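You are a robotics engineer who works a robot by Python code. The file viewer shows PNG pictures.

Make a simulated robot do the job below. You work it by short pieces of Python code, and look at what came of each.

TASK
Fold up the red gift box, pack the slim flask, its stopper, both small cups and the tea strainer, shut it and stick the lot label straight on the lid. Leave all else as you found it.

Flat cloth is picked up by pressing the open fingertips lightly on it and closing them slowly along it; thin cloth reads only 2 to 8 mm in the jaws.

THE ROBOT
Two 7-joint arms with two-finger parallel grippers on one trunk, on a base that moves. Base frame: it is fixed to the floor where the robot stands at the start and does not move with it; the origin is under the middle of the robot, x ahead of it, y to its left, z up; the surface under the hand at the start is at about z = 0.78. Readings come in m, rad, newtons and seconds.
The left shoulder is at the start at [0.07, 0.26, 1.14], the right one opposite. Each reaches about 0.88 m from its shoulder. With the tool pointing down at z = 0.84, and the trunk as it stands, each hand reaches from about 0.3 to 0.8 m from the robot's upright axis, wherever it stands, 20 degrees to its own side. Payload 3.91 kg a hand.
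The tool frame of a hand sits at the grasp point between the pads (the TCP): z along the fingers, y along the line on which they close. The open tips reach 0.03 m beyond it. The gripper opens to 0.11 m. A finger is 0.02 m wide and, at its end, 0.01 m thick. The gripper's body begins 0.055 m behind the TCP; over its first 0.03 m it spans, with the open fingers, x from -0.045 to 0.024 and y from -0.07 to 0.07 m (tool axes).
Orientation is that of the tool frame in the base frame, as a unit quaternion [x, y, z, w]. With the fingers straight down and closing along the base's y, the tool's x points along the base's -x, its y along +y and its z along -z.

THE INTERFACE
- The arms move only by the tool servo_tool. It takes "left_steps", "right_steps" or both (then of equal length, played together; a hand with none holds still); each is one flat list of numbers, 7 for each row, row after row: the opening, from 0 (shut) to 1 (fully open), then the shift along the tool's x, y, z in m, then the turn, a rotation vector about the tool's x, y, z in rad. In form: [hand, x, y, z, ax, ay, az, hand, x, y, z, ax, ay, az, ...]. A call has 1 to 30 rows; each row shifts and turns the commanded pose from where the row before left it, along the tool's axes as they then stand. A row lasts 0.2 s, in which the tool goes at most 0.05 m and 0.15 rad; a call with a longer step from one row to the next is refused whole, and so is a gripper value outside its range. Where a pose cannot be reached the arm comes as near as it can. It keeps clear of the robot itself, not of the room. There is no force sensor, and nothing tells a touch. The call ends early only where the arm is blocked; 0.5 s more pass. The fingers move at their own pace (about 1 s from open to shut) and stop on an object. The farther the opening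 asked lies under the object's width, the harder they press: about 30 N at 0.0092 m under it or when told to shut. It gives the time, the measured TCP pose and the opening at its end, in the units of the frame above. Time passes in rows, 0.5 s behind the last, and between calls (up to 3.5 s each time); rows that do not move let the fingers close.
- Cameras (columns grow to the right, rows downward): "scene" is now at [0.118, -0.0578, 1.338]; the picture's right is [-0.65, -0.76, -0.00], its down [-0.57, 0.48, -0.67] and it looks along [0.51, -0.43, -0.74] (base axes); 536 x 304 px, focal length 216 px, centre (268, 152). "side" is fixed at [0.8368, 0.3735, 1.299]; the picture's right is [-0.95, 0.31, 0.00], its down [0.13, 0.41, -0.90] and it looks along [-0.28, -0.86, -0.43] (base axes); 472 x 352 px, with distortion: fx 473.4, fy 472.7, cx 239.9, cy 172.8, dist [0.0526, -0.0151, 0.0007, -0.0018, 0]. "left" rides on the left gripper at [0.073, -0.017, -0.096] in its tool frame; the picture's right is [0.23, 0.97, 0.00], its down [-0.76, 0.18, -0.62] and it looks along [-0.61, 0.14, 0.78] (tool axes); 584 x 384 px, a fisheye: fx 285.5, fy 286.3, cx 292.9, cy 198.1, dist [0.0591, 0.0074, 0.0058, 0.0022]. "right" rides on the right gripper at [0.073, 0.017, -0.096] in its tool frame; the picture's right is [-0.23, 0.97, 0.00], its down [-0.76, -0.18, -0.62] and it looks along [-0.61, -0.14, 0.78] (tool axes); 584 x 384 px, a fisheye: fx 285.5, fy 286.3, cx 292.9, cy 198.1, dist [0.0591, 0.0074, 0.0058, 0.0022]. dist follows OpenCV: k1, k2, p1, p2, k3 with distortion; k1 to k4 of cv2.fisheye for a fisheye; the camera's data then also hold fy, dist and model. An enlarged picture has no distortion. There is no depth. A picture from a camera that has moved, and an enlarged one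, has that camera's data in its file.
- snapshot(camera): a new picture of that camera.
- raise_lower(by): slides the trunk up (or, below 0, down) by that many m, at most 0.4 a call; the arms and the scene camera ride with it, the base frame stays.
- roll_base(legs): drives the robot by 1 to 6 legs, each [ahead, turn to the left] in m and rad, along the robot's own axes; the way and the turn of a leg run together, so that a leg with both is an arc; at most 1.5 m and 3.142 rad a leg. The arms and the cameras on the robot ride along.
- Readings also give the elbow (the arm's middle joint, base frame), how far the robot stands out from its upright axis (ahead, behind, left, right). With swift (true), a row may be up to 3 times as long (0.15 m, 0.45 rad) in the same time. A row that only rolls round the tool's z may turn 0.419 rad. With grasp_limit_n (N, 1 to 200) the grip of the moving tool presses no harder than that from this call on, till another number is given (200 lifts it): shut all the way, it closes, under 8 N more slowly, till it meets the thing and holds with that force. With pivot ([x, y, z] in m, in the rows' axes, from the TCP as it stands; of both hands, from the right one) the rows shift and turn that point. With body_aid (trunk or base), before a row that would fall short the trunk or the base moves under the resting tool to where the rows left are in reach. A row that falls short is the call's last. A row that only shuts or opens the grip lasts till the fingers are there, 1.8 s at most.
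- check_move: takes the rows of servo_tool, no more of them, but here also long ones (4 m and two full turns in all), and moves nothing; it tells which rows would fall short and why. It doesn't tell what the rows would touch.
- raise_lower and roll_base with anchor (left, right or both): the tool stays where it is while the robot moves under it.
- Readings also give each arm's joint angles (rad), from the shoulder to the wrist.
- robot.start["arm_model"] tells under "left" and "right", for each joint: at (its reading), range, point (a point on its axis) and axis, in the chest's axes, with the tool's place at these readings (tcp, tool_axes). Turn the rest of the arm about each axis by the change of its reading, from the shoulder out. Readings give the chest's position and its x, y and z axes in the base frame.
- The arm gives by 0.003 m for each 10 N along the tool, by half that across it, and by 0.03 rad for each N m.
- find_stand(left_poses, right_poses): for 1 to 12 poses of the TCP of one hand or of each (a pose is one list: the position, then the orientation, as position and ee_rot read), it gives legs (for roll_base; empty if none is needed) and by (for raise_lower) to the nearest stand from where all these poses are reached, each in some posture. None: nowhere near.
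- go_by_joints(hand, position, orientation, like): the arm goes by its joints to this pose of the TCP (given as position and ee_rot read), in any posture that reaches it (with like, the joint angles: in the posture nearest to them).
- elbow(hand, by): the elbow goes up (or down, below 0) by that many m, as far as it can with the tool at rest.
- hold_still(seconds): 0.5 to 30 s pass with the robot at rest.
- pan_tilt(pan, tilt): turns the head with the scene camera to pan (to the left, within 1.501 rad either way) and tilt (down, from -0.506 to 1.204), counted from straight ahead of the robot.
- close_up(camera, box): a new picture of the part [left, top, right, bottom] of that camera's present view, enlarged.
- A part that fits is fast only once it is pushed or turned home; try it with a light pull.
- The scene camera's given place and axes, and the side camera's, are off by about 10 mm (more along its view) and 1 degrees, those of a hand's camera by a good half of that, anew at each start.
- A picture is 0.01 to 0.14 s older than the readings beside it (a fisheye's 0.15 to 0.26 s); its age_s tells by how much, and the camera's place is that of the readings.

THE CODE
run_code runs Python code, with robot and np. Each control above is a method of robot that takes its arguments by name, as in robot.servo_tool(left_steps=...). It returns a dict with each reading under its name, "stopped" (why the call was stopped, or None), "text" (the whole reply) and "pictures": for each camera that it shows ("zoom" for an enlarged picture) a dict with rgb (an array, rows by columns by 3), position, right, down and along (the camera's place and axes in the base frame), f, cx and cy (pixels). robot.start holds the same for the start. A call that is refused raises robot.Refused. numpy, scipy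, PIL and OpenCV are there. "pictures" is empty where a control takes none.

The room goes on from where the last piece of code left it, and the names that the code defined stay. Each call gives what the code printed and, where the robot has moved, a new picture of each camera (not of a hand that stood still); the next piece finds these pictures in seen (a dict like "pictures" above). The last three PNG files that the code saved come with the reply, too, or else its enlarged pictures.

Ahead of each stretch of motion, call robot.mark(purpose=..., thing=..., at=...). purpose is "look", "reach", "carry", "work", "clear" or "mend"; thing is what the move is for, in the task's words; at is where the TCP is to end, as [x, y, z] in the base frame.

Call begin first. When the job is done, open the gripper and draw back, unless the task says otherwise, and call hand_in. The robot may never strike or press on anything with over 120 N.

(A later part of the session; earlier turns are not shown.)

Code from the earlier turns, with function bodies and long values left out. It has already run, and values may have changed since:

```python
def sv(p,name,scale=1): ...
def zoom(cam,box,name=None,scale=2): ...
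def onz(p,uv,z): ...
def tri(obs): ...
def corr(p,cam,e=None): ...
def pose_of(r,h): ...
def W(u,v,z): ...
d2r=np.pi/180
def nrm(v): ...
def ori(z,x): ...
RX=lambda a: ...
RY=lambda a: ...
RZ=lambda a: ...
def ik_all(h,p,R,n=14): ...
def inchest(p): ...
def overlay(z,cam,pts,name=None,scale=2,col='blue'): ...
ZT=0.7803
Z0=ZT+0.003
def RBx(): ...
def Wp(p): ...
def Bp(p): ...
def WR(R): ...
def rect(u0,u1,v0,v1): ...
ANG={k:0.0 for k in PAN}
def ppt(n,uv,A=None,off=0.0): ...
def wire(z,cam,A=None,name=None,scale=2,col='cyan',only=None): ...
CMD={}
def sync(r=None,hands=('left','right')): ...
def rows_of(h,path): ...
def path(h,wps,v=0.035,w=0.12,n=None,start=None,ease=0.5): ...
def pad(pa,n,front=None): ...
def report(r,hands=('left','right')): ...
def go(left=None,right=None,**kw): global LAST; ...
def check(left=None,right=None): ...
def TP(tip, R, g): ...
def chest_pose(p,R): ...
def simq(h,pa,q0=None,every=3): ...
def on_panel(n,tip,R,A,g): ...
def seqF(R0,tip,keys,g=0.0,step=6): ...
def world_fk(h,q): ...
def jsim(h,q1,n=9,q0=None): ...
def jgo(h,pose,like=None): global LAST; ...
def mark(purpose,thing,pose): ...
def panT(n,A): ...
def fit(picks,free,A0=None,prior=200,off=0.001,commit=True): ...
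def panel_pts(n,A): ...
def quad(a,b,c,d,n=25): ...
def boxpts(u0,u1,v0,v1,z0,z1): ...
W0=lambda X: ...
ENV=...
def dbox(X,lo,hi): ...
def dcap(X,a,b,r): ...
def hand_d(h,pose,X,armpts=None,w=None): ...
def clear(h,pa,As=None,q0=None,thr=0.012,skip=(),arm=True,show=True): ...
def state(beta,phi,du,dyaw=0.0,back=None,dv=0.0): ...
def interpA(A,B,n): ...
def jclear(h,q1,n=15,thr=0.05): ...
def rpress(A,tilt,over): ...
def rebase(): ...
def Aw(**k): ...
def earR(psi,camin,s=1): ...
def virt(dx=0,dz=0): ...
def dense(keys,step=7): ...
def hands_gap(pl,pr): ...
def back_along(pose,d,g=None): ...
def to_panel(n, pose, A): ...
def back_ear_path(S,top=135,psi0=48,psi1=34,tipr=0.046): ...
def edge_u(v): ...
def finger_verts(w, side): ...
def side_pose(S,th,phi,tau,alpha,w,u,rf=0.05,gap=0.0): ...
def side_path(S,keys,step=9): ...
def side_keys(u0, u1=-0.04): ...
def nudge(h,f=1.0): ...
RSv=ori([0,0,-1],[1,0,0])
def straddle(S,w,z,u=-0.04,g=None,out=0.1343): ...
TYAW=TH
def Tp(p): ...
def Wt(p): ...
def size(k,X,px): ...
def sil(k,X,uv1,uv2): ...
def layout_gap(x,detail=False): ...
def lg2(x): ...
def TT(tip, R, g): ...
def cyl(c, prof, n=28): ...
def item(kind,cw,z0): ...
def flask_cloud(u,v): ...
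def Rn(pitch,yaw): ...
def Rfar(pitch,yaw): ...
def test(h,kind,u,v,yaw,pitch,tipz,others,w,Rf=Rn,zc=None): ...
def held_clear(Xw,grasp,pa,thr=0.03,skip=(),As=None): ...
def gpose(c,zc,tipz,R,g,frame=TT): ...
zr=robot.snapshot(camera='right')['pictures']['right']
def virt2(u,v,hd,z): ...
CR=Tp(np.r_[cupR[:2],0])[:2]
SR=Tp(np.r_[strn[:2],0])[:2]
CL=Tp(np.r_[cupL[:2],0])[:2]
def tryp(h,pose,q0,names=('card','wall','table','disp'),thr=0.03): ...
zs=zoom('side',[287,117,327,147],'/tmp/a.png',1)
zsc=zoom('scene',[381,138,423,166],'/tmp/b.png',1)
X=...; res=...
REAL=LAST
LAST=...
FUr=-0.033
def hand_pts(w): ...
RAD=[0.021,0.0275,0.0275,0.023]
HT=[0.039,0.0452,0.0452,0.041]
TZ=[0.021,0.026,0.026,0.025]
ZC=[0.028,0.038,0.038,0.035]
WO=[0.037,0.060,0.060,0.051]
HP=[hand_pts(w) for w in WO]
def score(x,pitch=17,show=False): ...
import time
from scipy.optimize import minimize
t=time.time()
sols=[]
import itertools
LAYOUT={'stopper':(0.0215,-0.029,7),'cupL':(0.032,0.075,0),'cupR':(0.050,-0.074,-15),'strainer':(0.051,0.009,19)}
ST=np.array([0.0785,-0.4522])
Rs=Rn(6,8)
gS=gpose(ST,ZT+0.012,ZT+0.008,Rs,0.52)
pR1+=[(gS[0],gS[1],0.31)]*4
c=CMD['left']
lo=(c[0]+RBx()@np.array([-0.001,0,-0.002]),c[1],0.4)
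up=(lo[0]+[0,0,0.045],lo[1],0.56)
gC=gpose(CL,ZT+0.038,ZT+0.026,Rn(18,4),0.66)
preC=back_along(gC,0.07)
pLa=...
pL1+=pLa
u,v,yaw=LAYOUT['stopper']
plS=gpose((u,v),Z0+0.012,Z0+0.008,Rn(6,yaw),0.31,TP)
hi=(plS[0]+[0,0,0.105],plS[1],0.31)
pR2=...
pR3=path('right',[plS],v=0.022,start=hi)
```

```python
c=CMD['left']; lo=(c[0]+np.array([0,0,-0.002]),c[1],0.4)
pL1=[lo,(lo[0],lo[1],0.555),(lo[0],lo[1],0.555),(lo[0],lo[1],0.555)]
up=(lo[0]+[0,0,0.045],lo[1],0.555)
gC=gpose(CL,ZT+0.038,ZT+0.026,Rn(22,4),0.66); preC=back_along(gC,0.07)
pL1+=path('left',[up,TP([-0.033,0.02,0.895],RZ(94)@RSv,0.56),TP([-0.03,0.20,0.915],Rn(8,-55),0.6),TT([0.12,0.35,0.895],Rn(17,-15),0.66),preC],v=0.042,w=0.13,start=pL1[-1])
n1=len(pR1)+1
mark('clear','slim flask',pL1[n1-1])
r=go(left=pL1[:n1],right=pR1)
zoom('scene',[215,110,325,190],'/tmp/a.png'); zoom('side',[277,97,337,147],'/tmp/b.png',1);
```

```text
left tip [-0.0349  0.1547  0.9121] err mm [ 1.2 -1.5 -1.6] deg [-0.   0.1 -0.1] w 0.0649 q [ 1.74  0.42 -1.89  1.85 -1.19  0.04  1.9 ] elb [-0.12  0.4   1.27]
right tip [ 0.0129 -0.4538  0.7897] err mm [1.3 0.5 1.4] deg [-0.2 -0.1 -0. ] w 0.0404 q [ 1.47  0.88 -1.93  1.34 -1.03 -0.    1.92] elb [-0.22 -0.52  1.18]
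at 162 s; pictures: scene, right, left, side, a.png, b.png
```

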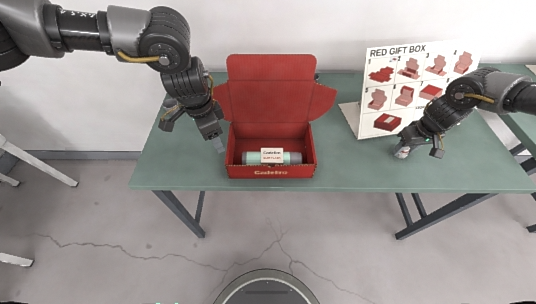

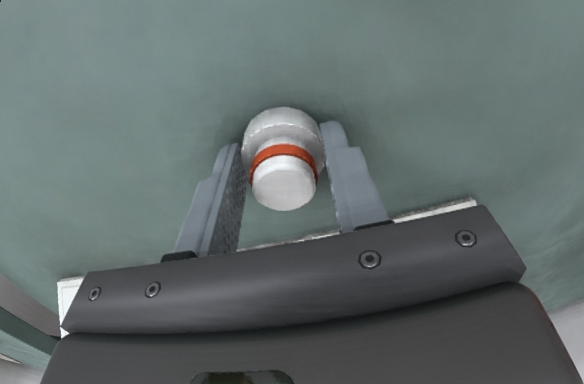

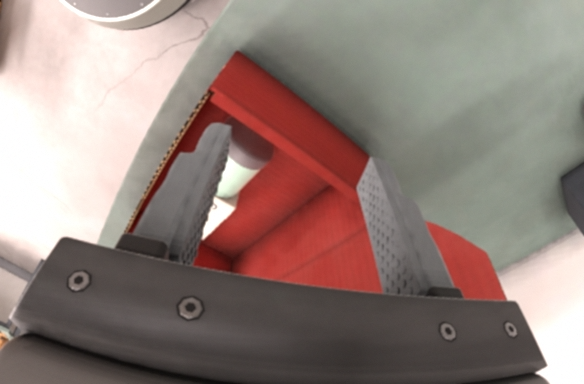

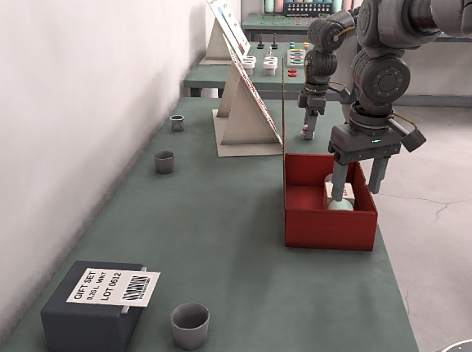

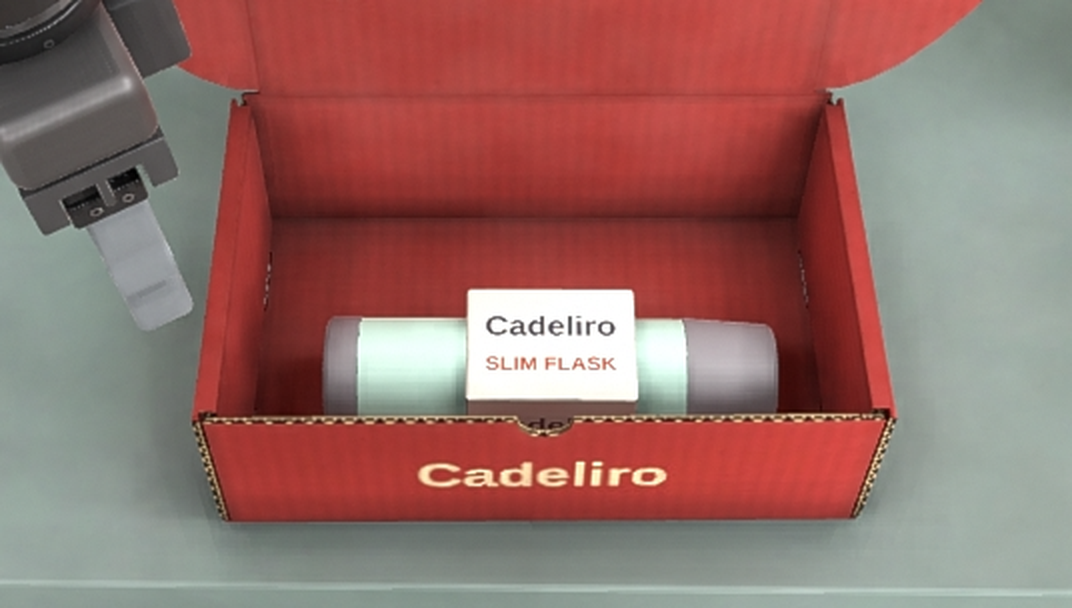

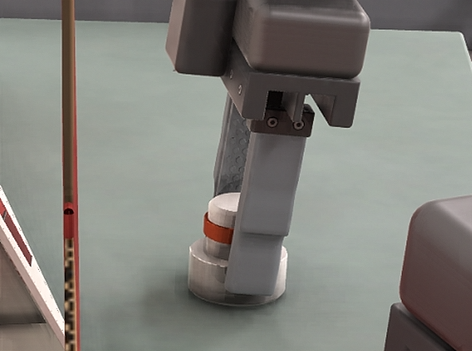

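```python
zc=zoom('scene',[215,110,325,190])
px=lambda a,s=2:(np.array(a,float)+0.5)/s-0.5
print(np.array([Bp(x) for x in onz(corr(zc,'scene'),px([[468,290],[634,291],[636,401],[466,400]]),Z0+0.056)]).round(4))
print(np.array([Bp(x) for x in onz(corr(zc,'scene'),px([[273,217],[796,216]]),Z0)]).round(4))
zr=seen['right']; print('stopper in hand',((onz(corr(zr,'right'),[[283,183]],0.819)[0]-pose_of(LAST,'right')[0])@RBx()).round(4),'planned',((Wt([ST[0],ST[1],0.819])-gS[0])@RBx()).round(4))
check(left=pL1[n1:],right=pR2+pR3);
```

```text
[[-0.0042  0.0305  0.8393]
 [-0.0048 -0.0397  0.8393]
 [-0.0598 -0.0378  0.8393]
 [-0.0591  0.0307  0.8393]]
[[ 0.0803  0.1256  0.7833]
 [ 0.0805 -0.1255  0.7833]]
stopper in hand [ 0.0003 -0.0003 -0.0005] planned [0.0027 0.0003 0.0009]
every row is in reach
at 162 s; pictures: scene, side, 252_zoom.png
```

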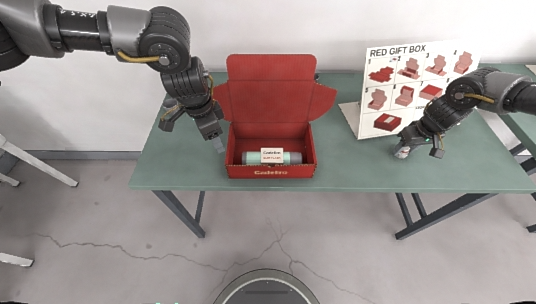

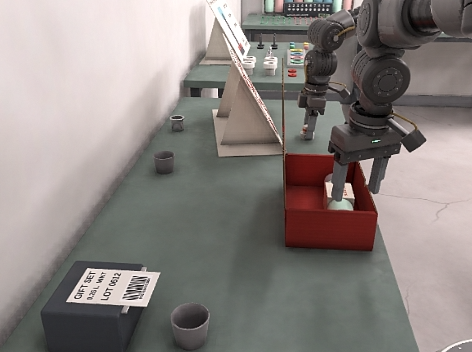

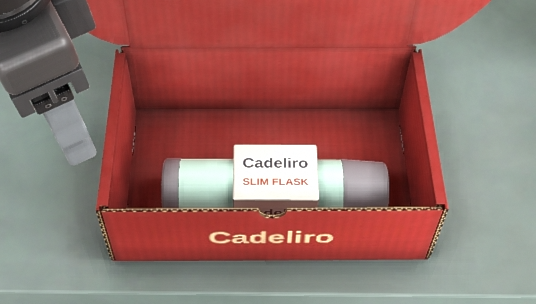

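```python
ENV['flask']=flask_cloud(-0.032,-0.004)
plS=gpose((0.023,-0.029),Z0+0.012,Z0+0.009,Rn(6,7),0.31,TP); hi=(plS[0]+[0,0,0.105],plS[1],0.31)
pR2=path('right',[(gS[0]+[0,0,0.05],gS[1],0.31),TP([0.0,-0.30,0.895],Rn(6,8),0.31),TP([0.012,-0.11,0.905],Rn(6,8),0.31),hi],v=0.042)
pR3=path('right',[plS],v=0.022,start=hi)
mark('carry','stopper',plS)
r=go(left=pL1[n1:],right=pR2+pR3)
zl=robot.snapshot(camera='left')['pictures']['left']; sv(zl,'/tmp/a.png',2)
zr=robot.snapshot(camera='right')['pictures']['right']; sv(zr,'/tmp/b.png',2)
zs=zoom('side',[150,280,230,352],'/tmp/c.png',1)
```

```text
left tip [0.2005 0.381  0.8695] err mm [ 0.6  0.6 -1.7] deg [-0.2 -0.2  0. ] w 0.0721 q [ 1.54  0.51 -1.92  0.91 -0.92  0.01  2.1 ] elb [-0.13  0.43  1.21]
right tip [ 0.0235 -0.0291  0.7923] err mm [ 0.1 -0.1 -0. ] deg [-0.1 -0.  -0.1] w 0.0404 q [ 1.46  0.01 -1.94  1.22 -1.14 -0.08  2.67] elb [-0.11 -0.23  1.18]
at 167 s; pictures: scene, right, left, side, a.png, b.png, c.png
```

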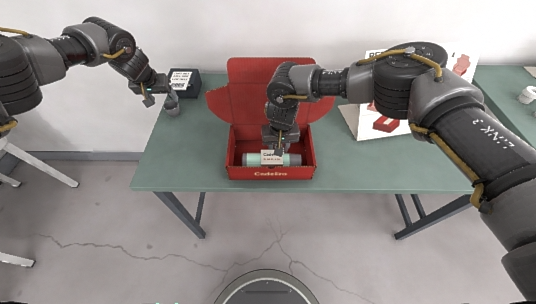

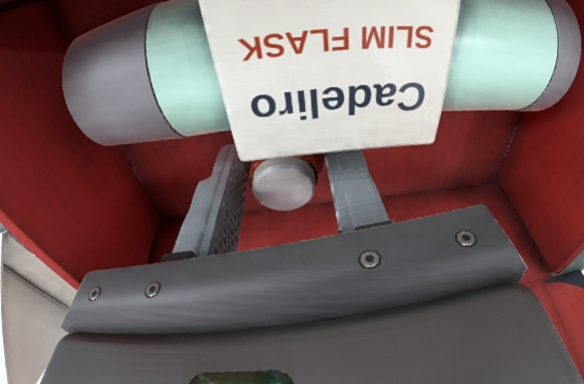

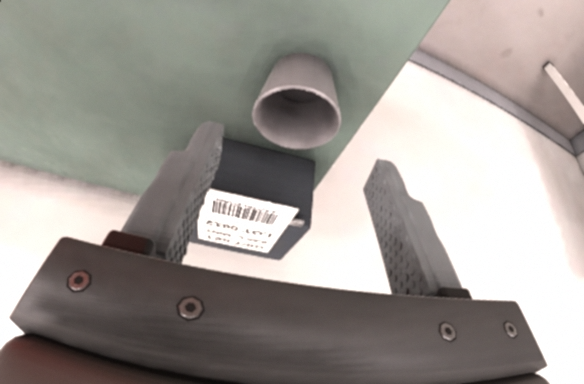

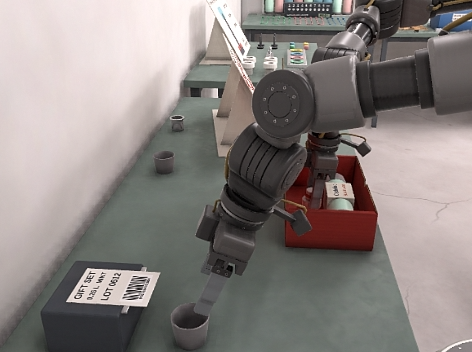

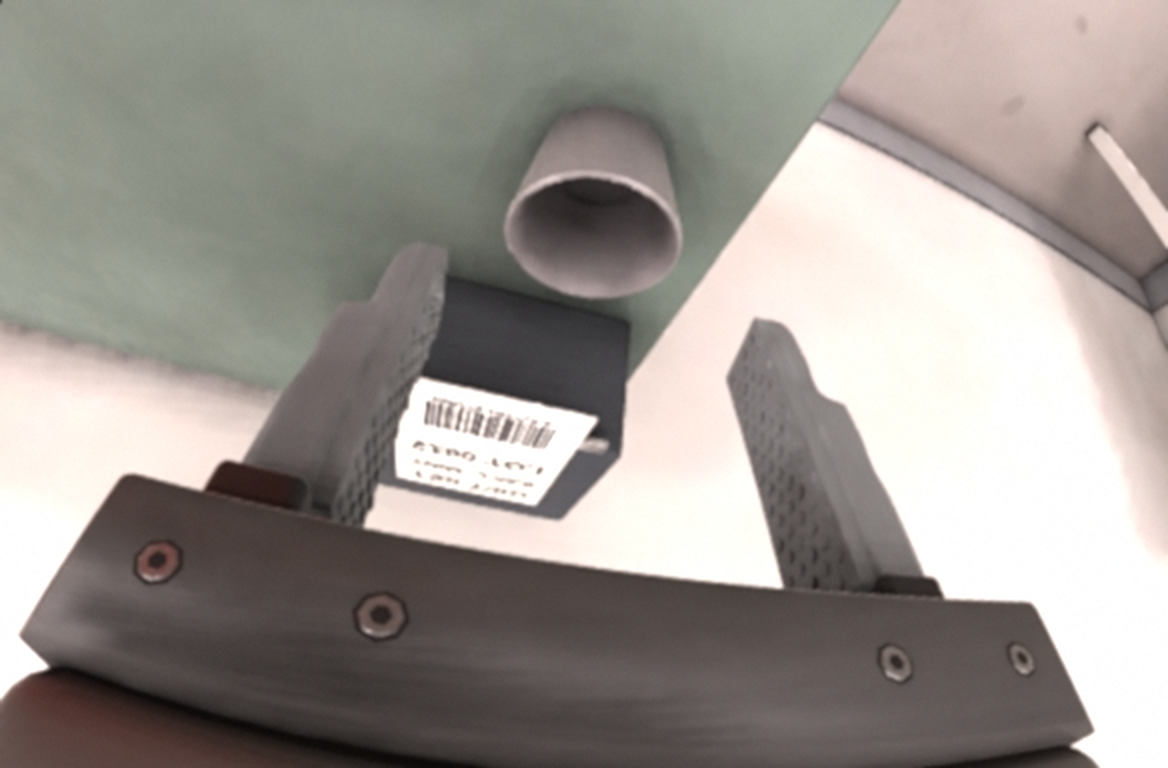

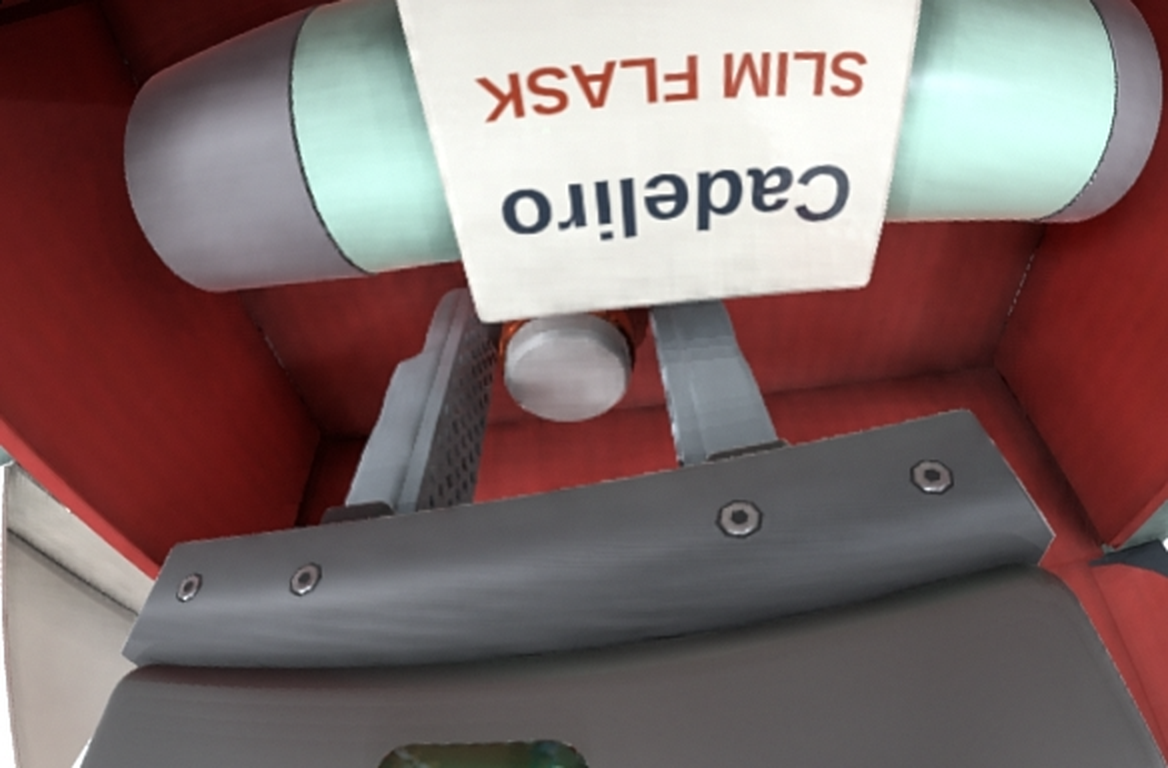

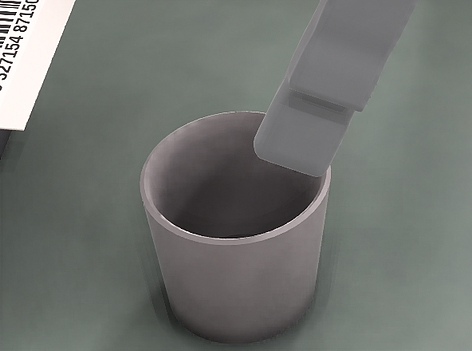

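```python
from scipy.optimize import least_squares
def circ(pic,cam,pts,z,scale=2):
    X=np.array([Tp(x) for x in onz(corr(pic,cam),px(pts,scale),z)])[:,:2]
    s=least_squares(lambda c:np.hypot(*(X-c[:2]).T)-c[2],np.r_[X.mean(0),0.02]); print('circle',s.x.round(4),(s.fun*1000).round(1)); return s.x
c1=circ(zl,'left',[[505,228],[682,240],[600,297],[592,173],[528,188],[660,196],[530,272],[662,278]],0.8255)
c2=circ(zs,'side',[[140,185],[225,245],[170,228],[300,222],[165,137],[235,111]],0.8255,1)
print(CL)
print(np.array([Tp(x) for x in onz(corr(zl,'left'),px([[420,378],[599,417],[398,475],[535,504]]),0.856)]).round(4))
LABW=[W(*p,0.856) for p in [(0.267,0.305),(0.273,0.380),(0.380,0.294),(0.385,0.371)]]
print(np.array([Tp(x) for x in LABW]).round(4))
zlab_left=zoom('left',[180,165,330,265],'/tmp/a.png',2)
zlab_side=zoom('side',[35,250,175,352],'/tmp/b.png',2)
```

```text
circle [0.2748 0.386  0.0272] [ 0.5  0.2 -0.1 -0.7  0.2  0.3 -0.3 -0.1]
circle [0.2755 0.3871 0.0278] [ 0.1  0.4 -0.4 -0.1  0.1 -0. ]
[0.2754 0.3868]
[[0.3304 0.342  0.856 ]
 [0.3287 0.4078 0.856 ]
 [0.4396 0.3328 0.856 ]
 [0.4395 0.4069 0.856 ]]
[[0.3316 0.3334 0.856 ]
 [0.3313 0.4087 0.856 ]
 [0.4451 0.332  0.856 ]
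 [0.4436 0.4092 0.856 ]]
at 167 s; pictures: a.png, b.png
```

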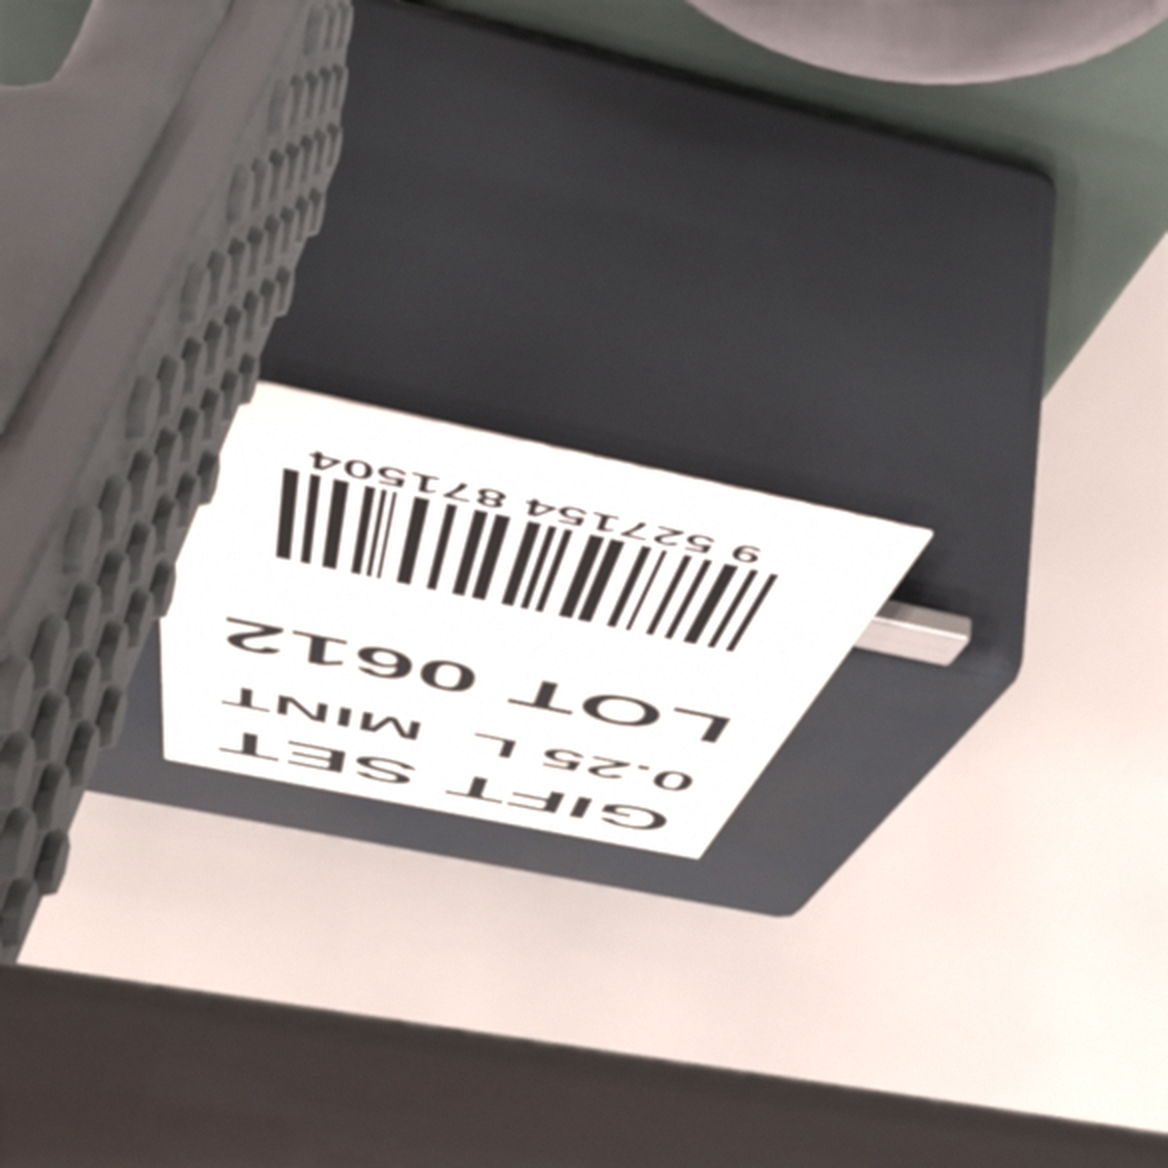

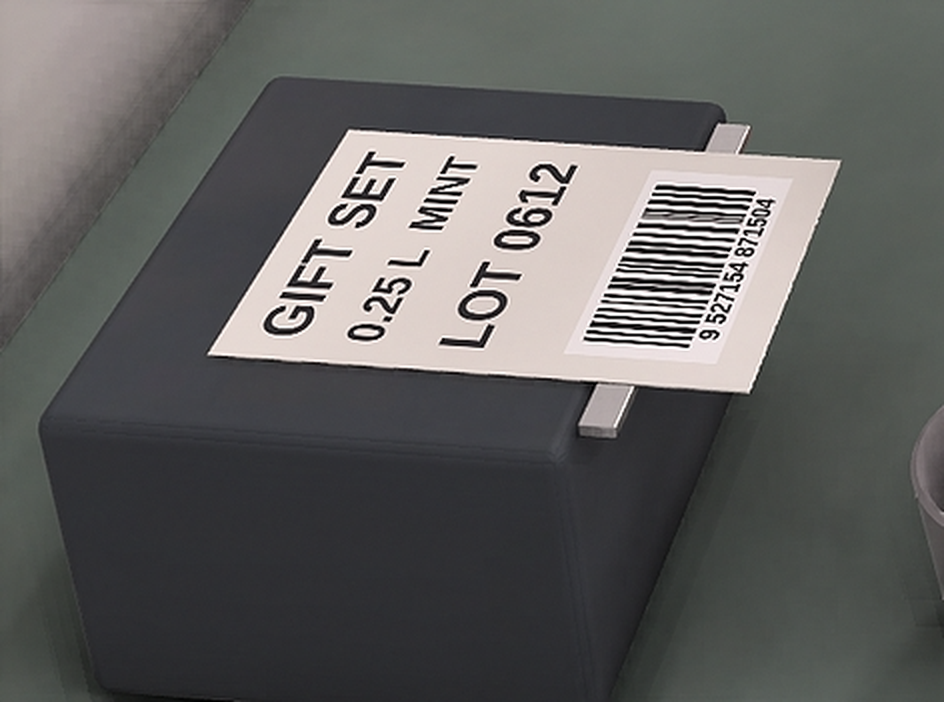

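```python
LAB={}
for n,a,b in (('FL',(933,531),(749,393)),('BL',(700,858),(208,354)),('BR',(166,759),(348,129))):
    X,res=tri([(corr(zlab_left,'left'),px([a])),(corr(zlab_side,'side'),px([b]))]); LAB[n]=Tp(X); print(n,Tp(X).round(4),res.round(4))
CL=np.array([0.2751,0.3865]); ENV['cupL']=item('cup',Wt([*CL,0]),ZT)
ENV['stopper']=item('stopper',Wp([0.0215,-0.029,0]),Z0)
gC=gpose(CL,ZT+0.043,ZT+0.026,Rn(22,4),0.66)
pL=path('left',[gC],v=0.022); pL+=[(gC[0],gC[1],0.43)]*4
c=CMD['right']; pR=[(c[0],c[1],0.44)]*3
TRr=TT([0.033,-0.20,1.01],Rn(15,10),0.62)
pR+=path('right',[(c[0]+[0,0,0.05],c[1],0.44),(c[0]+[0,0,0.10]+RBx()@np.array([-0.008,-0.005,0]),c[1],0.44),TRr],v=0.042,start=pR[-1])
clear('left',pL[:-4],thr=0.03); clear('right',pR,thr=0.02); print(len(pL),len(pR))
mark('reach','small cup',gC)
r=go(left=pL,right=pR)
zoom('scene',[215,110,325,190],'/tmp/a.png'); zoom('side',[130,250,250,352],'/tmp/b.png',1);
```

```text
FL [0.3309 0.4082 0.8557] [0.0002 0.0002]
BL [0.4444 0.4083 0.8557] [0.0005 0.0005]
BR [0.4446 0.3326 0.856 ] [0.0005 0.0005]
left 5 rows; ik err 0.0 finger-cupL 9@3; finger-table 22@4
   qmin [ 1.37  0.25 -2.02  0.31 -0.92  0.02  1.95] qmax [ 1.52  0.49 -1.92  0.85 -0.82  0.28  2.08]
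right 13 rows; ik err 0.0 finger-stopper 3@0; finger-base 8@0; finger-flask 9@0; finger-table 11@0
   qmin [ 1.43  0.01 -1.92  1.2  -1.36 -0.11  2.64] qmax [ 1.91  0.59 -1.75  2.07 -1.15 -0.03  2.93]
9 13
left tip [0.228  0.3816 0.8059] err mm [ 0.2 -0.  -0.4] deg [ 0.2  0.1 -0.2] w 0.0541 q [ 1.4   0.28 -2.03  0.39 -0.82  0.25  1.98] elb [-0.11  0.35  1.14]
right tip [-0.0339 -0.2036  1.0094] err mm [-3.4 -2.3 -0.6] deg [0.1 0.1 0.2] w 0.0685 q [ 1.99  0.58 -1.91  2.09 -1.24 -0.    2.89] elb [-0.17 -0.44  1.35]
at 171 s; pictures: scene, right, left, side, a.png, b.png
```

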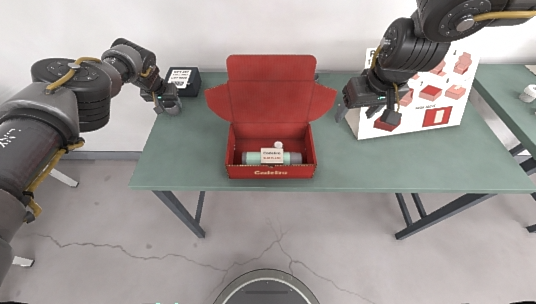

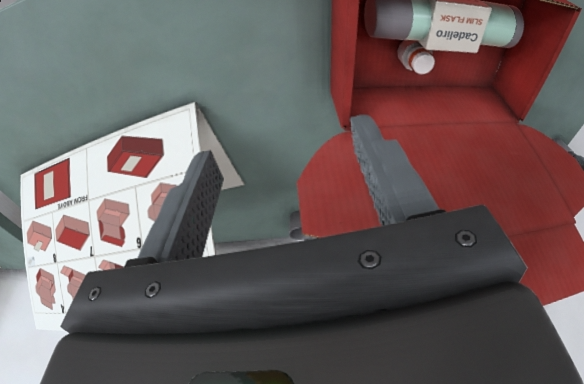

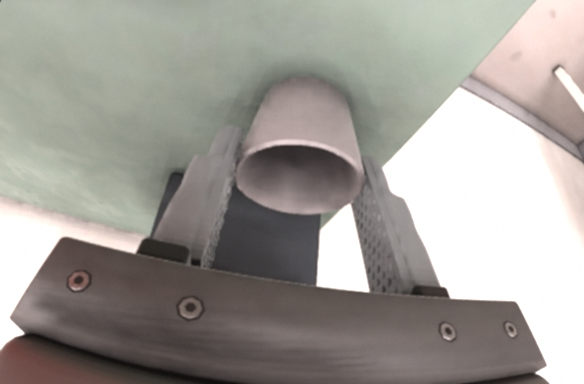

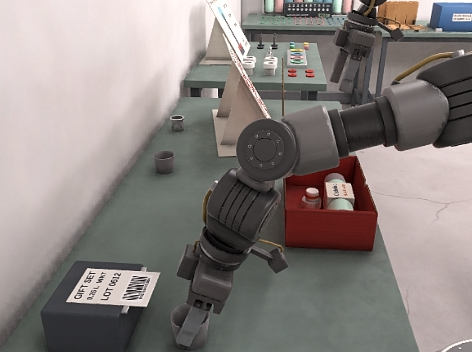

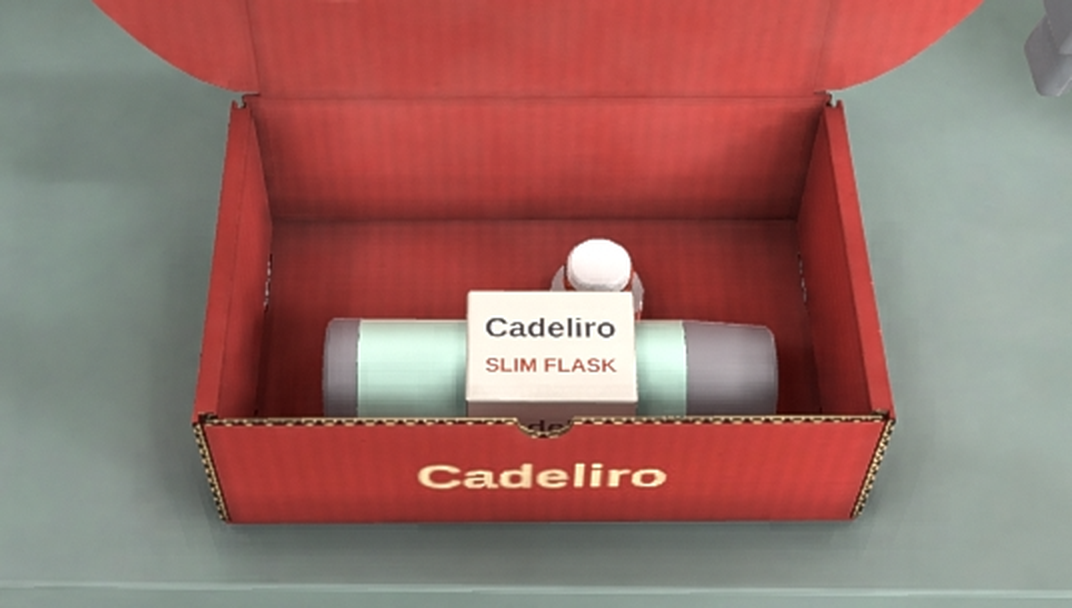

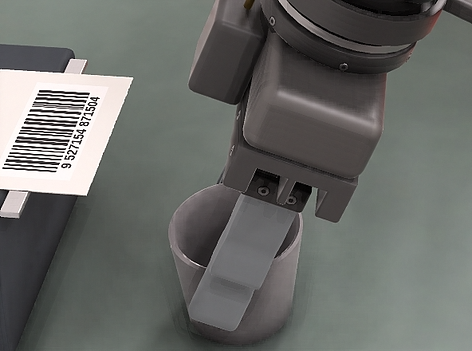

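```python
zc=zoom('scene',[215,110,325,190]); sp=Bp(onz(corr(zc,'scene'),px([[598,264]]),Z0+0.0385)[0]); print('stopper',sp.round(4))
ENV['stopper']=item('stopper',Wp([sp[0],sp[1],0]),Z0)
u,v,yaw=LAYOUT['cupL']; plC=gpose((u,v),Z0+0.043,Z0+0.0262,Rn(22,yaw),0.43,TP); hi=(plC[0]+[0,0,0.10],plC[1],0.43)
pL2=path('left',[(gC[0]+[0,0,0.035]+RBx()@np.array([-0.025,0,0]),gC[1],0.43),TP([0.07,0.32,0.895],Rn(22,2),0.43),TP([0.025,0.20,0.918],Rn(22,0),0.43),hi],v=0.04)
pL3=path('left',[plC],v=0.02,start=hi)
Xc=ENV.pop('cupL')
clear('left',[(a,b,0.545) for a,b,c in pL2+pL3],thr=0.02); held_clear(Xc,gC,pL2+pL3,skip=('table','base'))
check(left=pL2+pL3);
```

```text
stopper [ 0.0238 -0.0263  0.8218]
left 21 rows; ik err 0.003 finger-inL 6@19; finger-topL 6@18; finger-eBL 9@19; finger-outL 12@18; body-inL 14@20; body-topL 14@20; body-outL 14@20; cam-front 20@20; finger-eFL 20@20
   qmin [ 1.37  0.17 -1.87  0.64 -1.47 -0.56  1.96] qmax [ 1.62  0.75 -1.62  1.9  -0.89  0.06  3.  ]
   held: flask 12@20; inL 23@18; topL 23@17; back 24@20; outL 25@11; lid 26@17; eBL 26@18
every row is in reach
at 171 s; pictures: scene, side, 266_zoom.png
```

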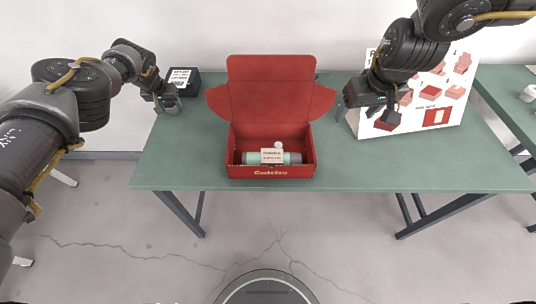

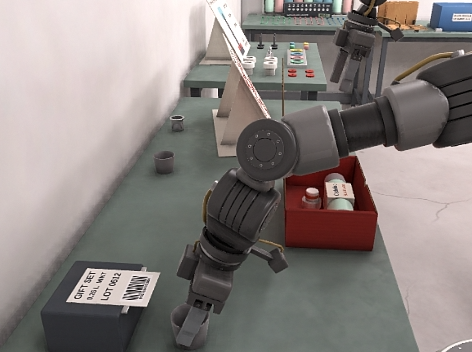

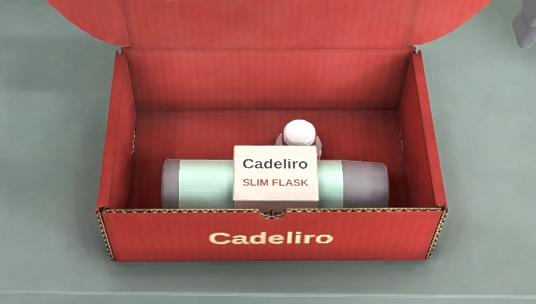

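```python
print(np.array([Bp(x) for x in onz(corr(zr,'right'),px([[320,437],[997,368]]),Z0)]).round(4), Bp(onz(corr(zr,'right'),px([[568,374]]),Z0+0.0385)[0]).round(4))
print(np.array([Bp(x) for x in onz(corr(zr,'right'),px([[482,321],[868,286]]),Z0+0.056)]).round(4))
z2=zoom('right',[320,0,540,140],'/tmp/a.png',1)
FUr=-0.0325
def score2(y,show=False):
    x=np.vstack([[sp[0],sp[1]-0.001,7],np.reshape(y,(3,3))]); out=[]
    for i in range(1,4):
        pitch=22 if i==1 else 17
        u,v,yaw=x[i]; R=Rn(pitch,yaw); zc_=[0,0.043,0.043,0.038][i]; tip=np.array([u,v,zc_])+R[:,2]*(zc_-TZ[i])/(-R[2,2]); p=tip-0.03*R[:,2]
        F=p+HP[i][0]@R.T; B=p+HP[i][1]@R.T
        out+=[('f-side',i,0.125-np.abs(F[:,1]).max()),('f-back',i,0.081-F[:,0].max()),('b-lid',i,0.085-B[:,0].max()),('side',i,0.125-0.010-abs(v)-RAD[i]),('back',i,0.083-u-RAD[i]),('flask',i,u-RAD[i]-(FUr+0.028)+0.001)]
        out.append(('f-flask',i,np.maximum(F[:,0]-(FUr+0.028),F[:,2]-0.056).min()))
        for j in range(i):
            out.append(('item%d'%j,i,np.hypot(u-x[j,0],v-x[j,1])-RAD[i]-RAD[j]+0.002))
            rj=np.where(F[:,2]>0.024,0.0158,0.021) if j==0 else RAD[j]
            out.append(('f-item%d'%j,i,np.maximum(np.hypot(F[:,0]-x[j,0],F[:,1]-x[j,1])-rj,F[:,2]-HT[j]).min()))
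        lim={1:-4,2:-20,3:8}[i]
        out.append(('q7',i,0.008+((yaw-lim) if i==3 else (lim-yaw))*0.001))
    d=np.array([o[2] for o in out])
    if show: print([(a,i,round(float(b)*1000,1)) for a,i,b in sorted(out,key=lambda t:t[2])[:12]])
    return np.log(np.exp(-d*1500).sum())/1500
sc_=np.tile([0.01,0.01,20],3)
s=minimize(lambda y:score2(y*sc_)*1000,np.array([0.032,0.074,-4,0.05,-0.074,-20,0.051,0.009,19])/sc_,method='BFGS',options=dict(maxiter=60)); print((s.x*sc_).reshape(3,3).round(4)); score2(s.x*sc_,True);
```

```text
[[ 0.0764 -0.1266  0.7833]
 [ 0.0784  0.1253  0.7833]] [ 0.0244 -0.0289  0.8218]
[[-0.0055 -0.0396  0.8393]
 [-0.0047  0.0263  0.8393]]
[[  0.0288   0.0753  -1.2953]
 [  0.0467  -0.0746 -19.5693]
 [  0.0502   0.011   20.533 ]]
[('item0', 3, 4.6), ('f-item1', 3, 4.7), ('f-side', 1, 4.7), ('f-back', 3, 5.3), ('q7', 1, 5.3), ('b-lid', 3, 5.5), ('item0', 2, 6.0), ('f-side', 2, 6.0), ('f-back', 2, 6.6), ('flask', 1, 6.8), ('q7', 2, 7.6), ('b-lid', 2, 8.2)]
at 171 s; pictures: a.png
```

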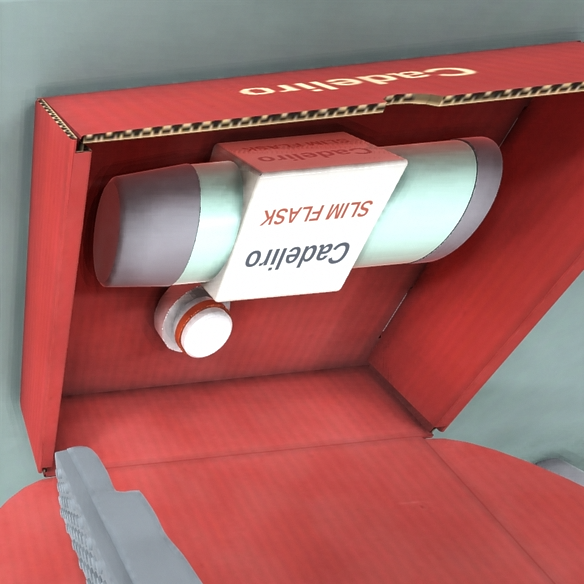

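```python
LAYOUT.update(cupL=(0.0295,0.075,-2),cupR=(0.047,-0.0745,-19),strainer=(0.050,0.011,20))
u,v,yaw=LAYOUT['cupL']; plC=gpose((u,v),Z0+0.043,Z0+0.026,Rn(22,yaw),0.43,TP); hi=(plC[0]+[0,0,0.095],plC[1],0.43)
pL2=path('left',[(gC[0]+[0,0,0.035]+RBx()@np.array([-0.025,0,0]),gC[1],0.43),TP([0.07,0.32,0.895],Rn(22,1),0.43),TP([0.025,0.20,0.918],Rn(22,-2),0.43),hi],v=0.04)
pL3=path('left',[plC],v=0.02,start=hi)
mark('carry','small cup',plC)
r=go(left=pL2+pL3)
zl=robot.snapshot(camera='left')['pictures']['left']; sv(zl,'/tmp/a.png',2)
zoom('right',[320,0,560,140],'/tmp/b.png',1);
```

```text
left tip [0.0385 0.0756 0.809 ] err mm [ 2.1  0.8 -0.3] deg [ 0.1 -0.1  0. ] w 0.0541 q [ 1.42  0.16 -1.82  1.52 -1.18 -0.51  2.87] elb [-0.1   0.3   1.16]
at 175 s; pictures: scene, left, side, a.png, b.png
```

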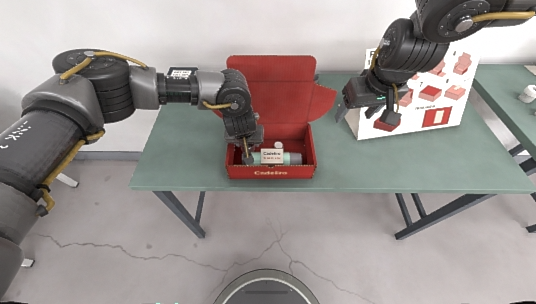

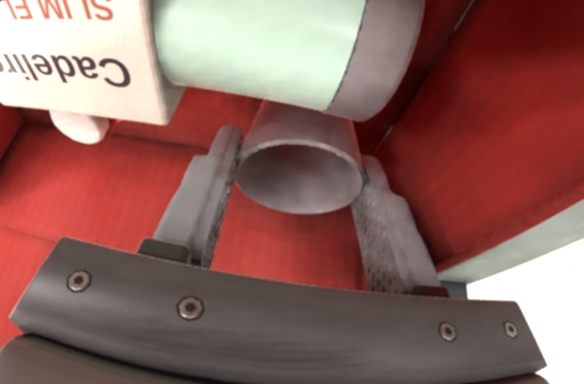

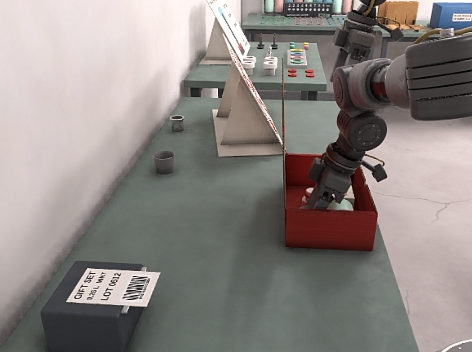

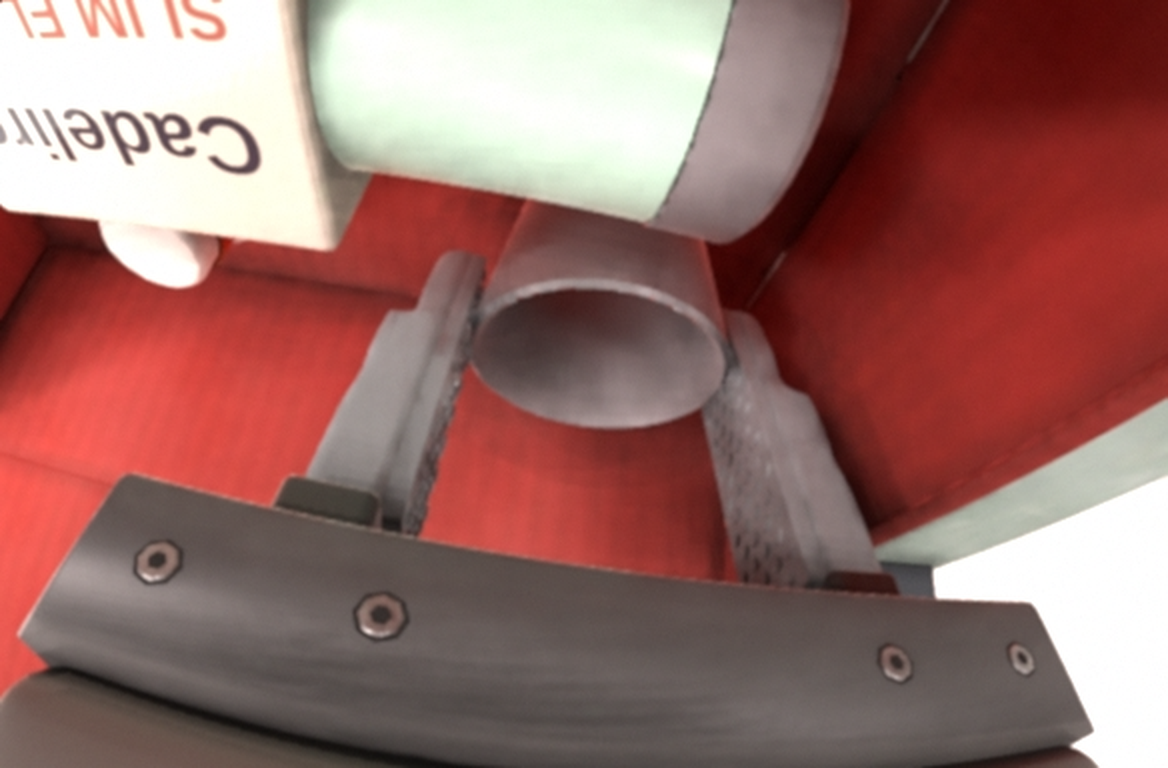

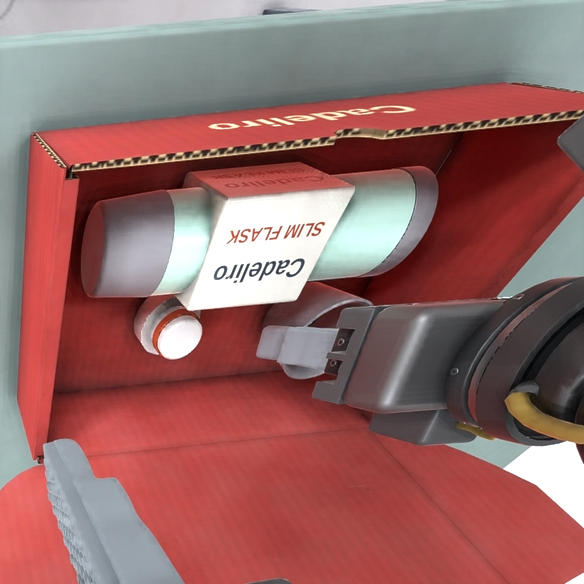

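```python
c=CMD['left']; pL=[(c[0],c[1],0.545)]*3
TRl=TT([0.013,0.127,1.01],Rn(17,-20),0.66)
pL+=path('left',[(c[0]+[0,0,0.04]+RBx()@np.array([-0.005,0,0]),c[1],0.545),(c[0]+[0,0,0.085]+RBx()@np.array([-0.02,0,0]),c[1],0.545),TRl],v=0.04,start=pL[-1])
clear('left',pL,thr=0.012)
mark('clear','small cup',TRl)
r=go(left=pL)
zc=zoom('scene',[215,110,325,190],'/tmp/a.png')
# simulate the drive
S3=np.array([-0.15,-0.28,0.0])
def base_T():
    x,y,hd=LAST['robot x, y, heading']; p=Tp([x,y,0]); return np.array([p[0],p[1],(hd-TYAW)/d2r])
b0=base_T(); print('base',b0, 'chest z',LAST['chest position'][2])
def legs_to(b0,b1,rev=False):
    d=b1[:2]-b0[:2]; a=np.degrees(np.arctan2(d[1],d[0])); L=np.linalg.norm(d)
    if rev: a=(a+360)%360-180; L=-L
    return [[0,float((a-b0[2])*d2r)],[float(L),0],[0,float((b1[2]-a)*d2r)]]
def sim_drive(legs,dz,extra={}):
    REAL=LAST; b=base_T(); best={}; states=[]
    for L,t in legs:
        for k in range(12):
            b=b+np.array([L/12*np.cos((b[2]*d2r+t/24)),L/12*np.sin((b[2]*d2r+t/24)),t/12/d2r]); states.append(b.copy())
    try:
        for i,b in enumerate(states):
            globals()['LAST']=virt2(b[0],b[1],b[2],REAL['chest position'][2]+dz)
            for h in ('left','right'):
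                p,R,ap=world_fk(h,np.array(REAL[h+'_joint angles']))
                for n,X in [(k,panel_pts(k,ANG)) for k in ('lid','tuck','wL','wR')]+[(k,ENV[k]) for k in ('card','wall')]:
                    for part,d in hand_d(h,(p,R,CMD[h][2]),X,ap).items():
                        if d.min()<min(0.10,best.get((h,part,n),(9,))[0]): best[(h,part,n)]=(d.min(),i)
    finally: globals()['LAST']=REAL
    print('end',states[-1].round(3),'; '.join('%s %s-%s %.0f@%d'%(*k,v[0]*1000,v[1]) for k,v in sorted(best.items(),key=lambda t:t[1])))
legs=legs_to(b0,S3); print(legs); sim_drive(legs,0.13)
```

```text
left 11 rows; ik err 0.003 finger-inL 5@0; finger-topL 5@0; finger-eBL 8@0; finger-outL 11@0
   qmin [ 1.39  0.17 -1.8   1.51 -1.47 -0.54  2.84] qmax [ 1.85  0.4  -1.61  2.09 -1.2  -0.07  3.  ]
left tip [0.0214 0.0771 0.8854] err mm [  63.6  -51.6 -125.5] deg [-1.1 -5.  18.9] w 0.0602 q [ 1.47  0.2  -1.62  1.68 -1.46 -0.49  3.01] elb [-0.1   0.31  1.18]
base [-0.4868  0.0068  0.2401] chest z 1.224
[[0, -0.709571759672928], [0.44242519522811746, 0], [0, 0.7053820547683737]]
end [-0.15 -0.28 -0.  ] left finger-card -4@26; left body-card 38@25; left cam-card 40@31; left finger-lid 61@2; left finger-tuck 61@2; left wrist-card 70@26; left body-tuck 73@2; left finger-wL 74@0; left finger-wR 76@6; left upper-wall 88@25; right finger-card 90@34; left finger-wall 97@32; left fore-wall 98@25; left body-wall 100@32
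at 177 s; pictures: scene, left, side, a.png
```

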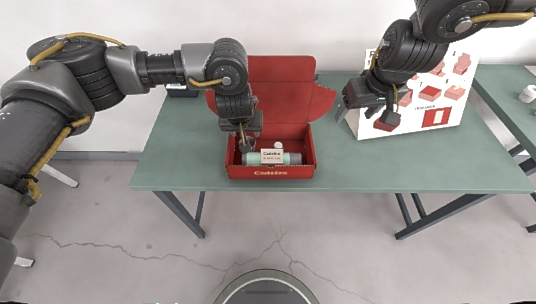

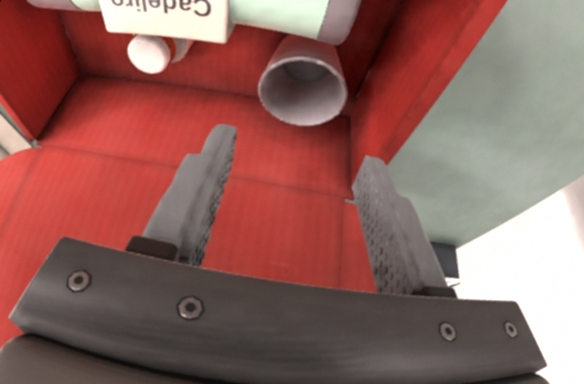

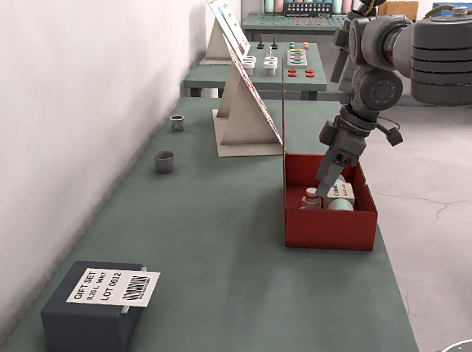

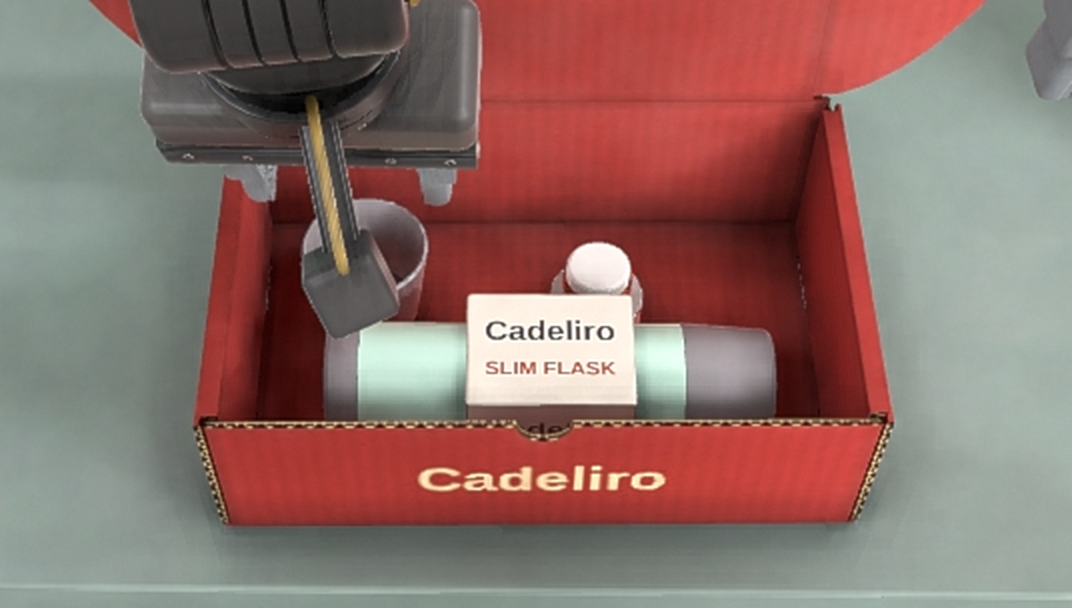

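```python
print(r['text'][:600]); sync(r,('left',)); CMD['left'][2]=0.545
TRl=TT([0.013,0.127,1.01],Rn(15,-28),0.66)
pL=path('left',[TP([0.0,0.09,0.925],Rn(18,-20),0.58),TRl],v=0.04)
clear('left',pL,thr=0.02); check(left=pL);
```

```text
time_s: 177.1
left_position: [0.4343, -0.3553, 0.9132]
left_ee_rot: [0.203, 0.96, -0.04, 0.187]
left_width: 0.0602
left_joint angles: [1.466, 0.197, -1.623, 1.677, -1.459, -0.492, 3.012]
left_elbow: [0.4194, -0.0939, 1.1816]
left hand out of reach, approached as far as the arm can: row 6 (row 6: joint 5, 7 at its end (1 is at the shoulder); short by 0.006 m and 0.0 rad)
right_position: [0.2822, -0.5973, 1.038]
right_ee_rot: [0.109, 0.986, -0.013, 0.128]
right_width: 0.0685
right_joint angles: [1.984, 0.583, -1.913, 2.089, -1.239, -0.005, 2.887]
right_elbow: [0.0709, -0.7633, 1.3461]
left joint
left 7 rows; ik err 0.0 
   qmin [ 1.49  0.21 -1.68  1.7  -1.42 -0.45  2.73] qmax [ 1.84  0.42 -1.65  2.06 -1.35 -0.02  2.95]
every row is in reach
at 177 s; pictures: scene, side
```

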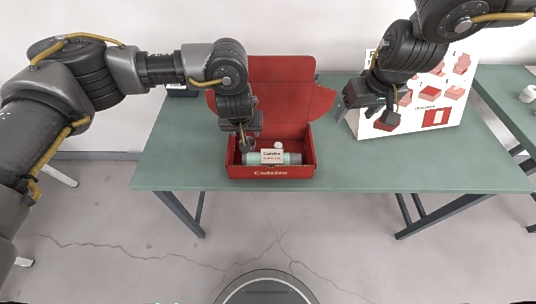

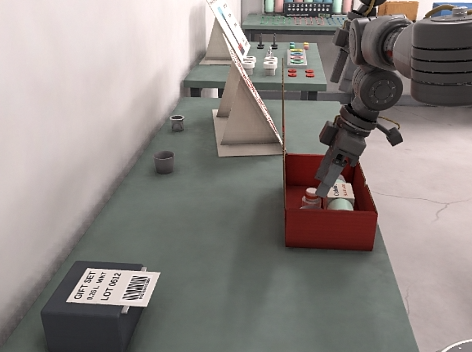

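```python
def go(left=None,right=None,**kw):
    global LAST
    ps={h:p for h,p in (('left',left),('right',right)) if p}; n=max(map(len,ps.values())); ps={h:pad(p,n) for h,p in ps.items()}
    k=int(np.ceil(n/30)); m=int(np.ceil(n/k))
    for i in range(0,n,m):
        r=robot.servo_tool(**{h+'_steps':rows_of(h,p[i:i+m]) for h,p in ps.items()},**kw); LAST=r
        for h,p in ps.items(): CMD[h]=list(p[i:i+m][-1])
        short=[l for l in r['text'].split('\n') if 'out of reach' in l]
        if r['stopped'] or short:
            print('STOPPED',r['stopped'],short); report(r,ps); sync(r,ps); raise RuntimeError('stopped')
    report(r,ps); return r
mark('clear','small cup',TRl)
r=go(left=pL)
zc=zoom('scene',[215,110,325,190],'/tmp/a.png')
legs=legs_to(base_T(),S3); print(legs); sim_drive(legs,0.13)
```

```text
left tip [-0.0465  0.1249  1.0084] err mm [-1.2 -1.  -1.6] deg [-0.   0.1 -0.6] w 0.0721 q [ 1.95  0.4  -1.82  2.07 -1.21  0.02  2.74] elb [-0.14  0.39  1.35]
[[0, -0.709571759672928], [0.44242519522811746, 0], [0, 0.7053820547683737]]
end [-0.15 -0.28 -0.  ] right finger-card 89@34; left finger-card 90@22; left upper-wall 99@23
at 179 s; pictures: scene, left, side, a.png
```

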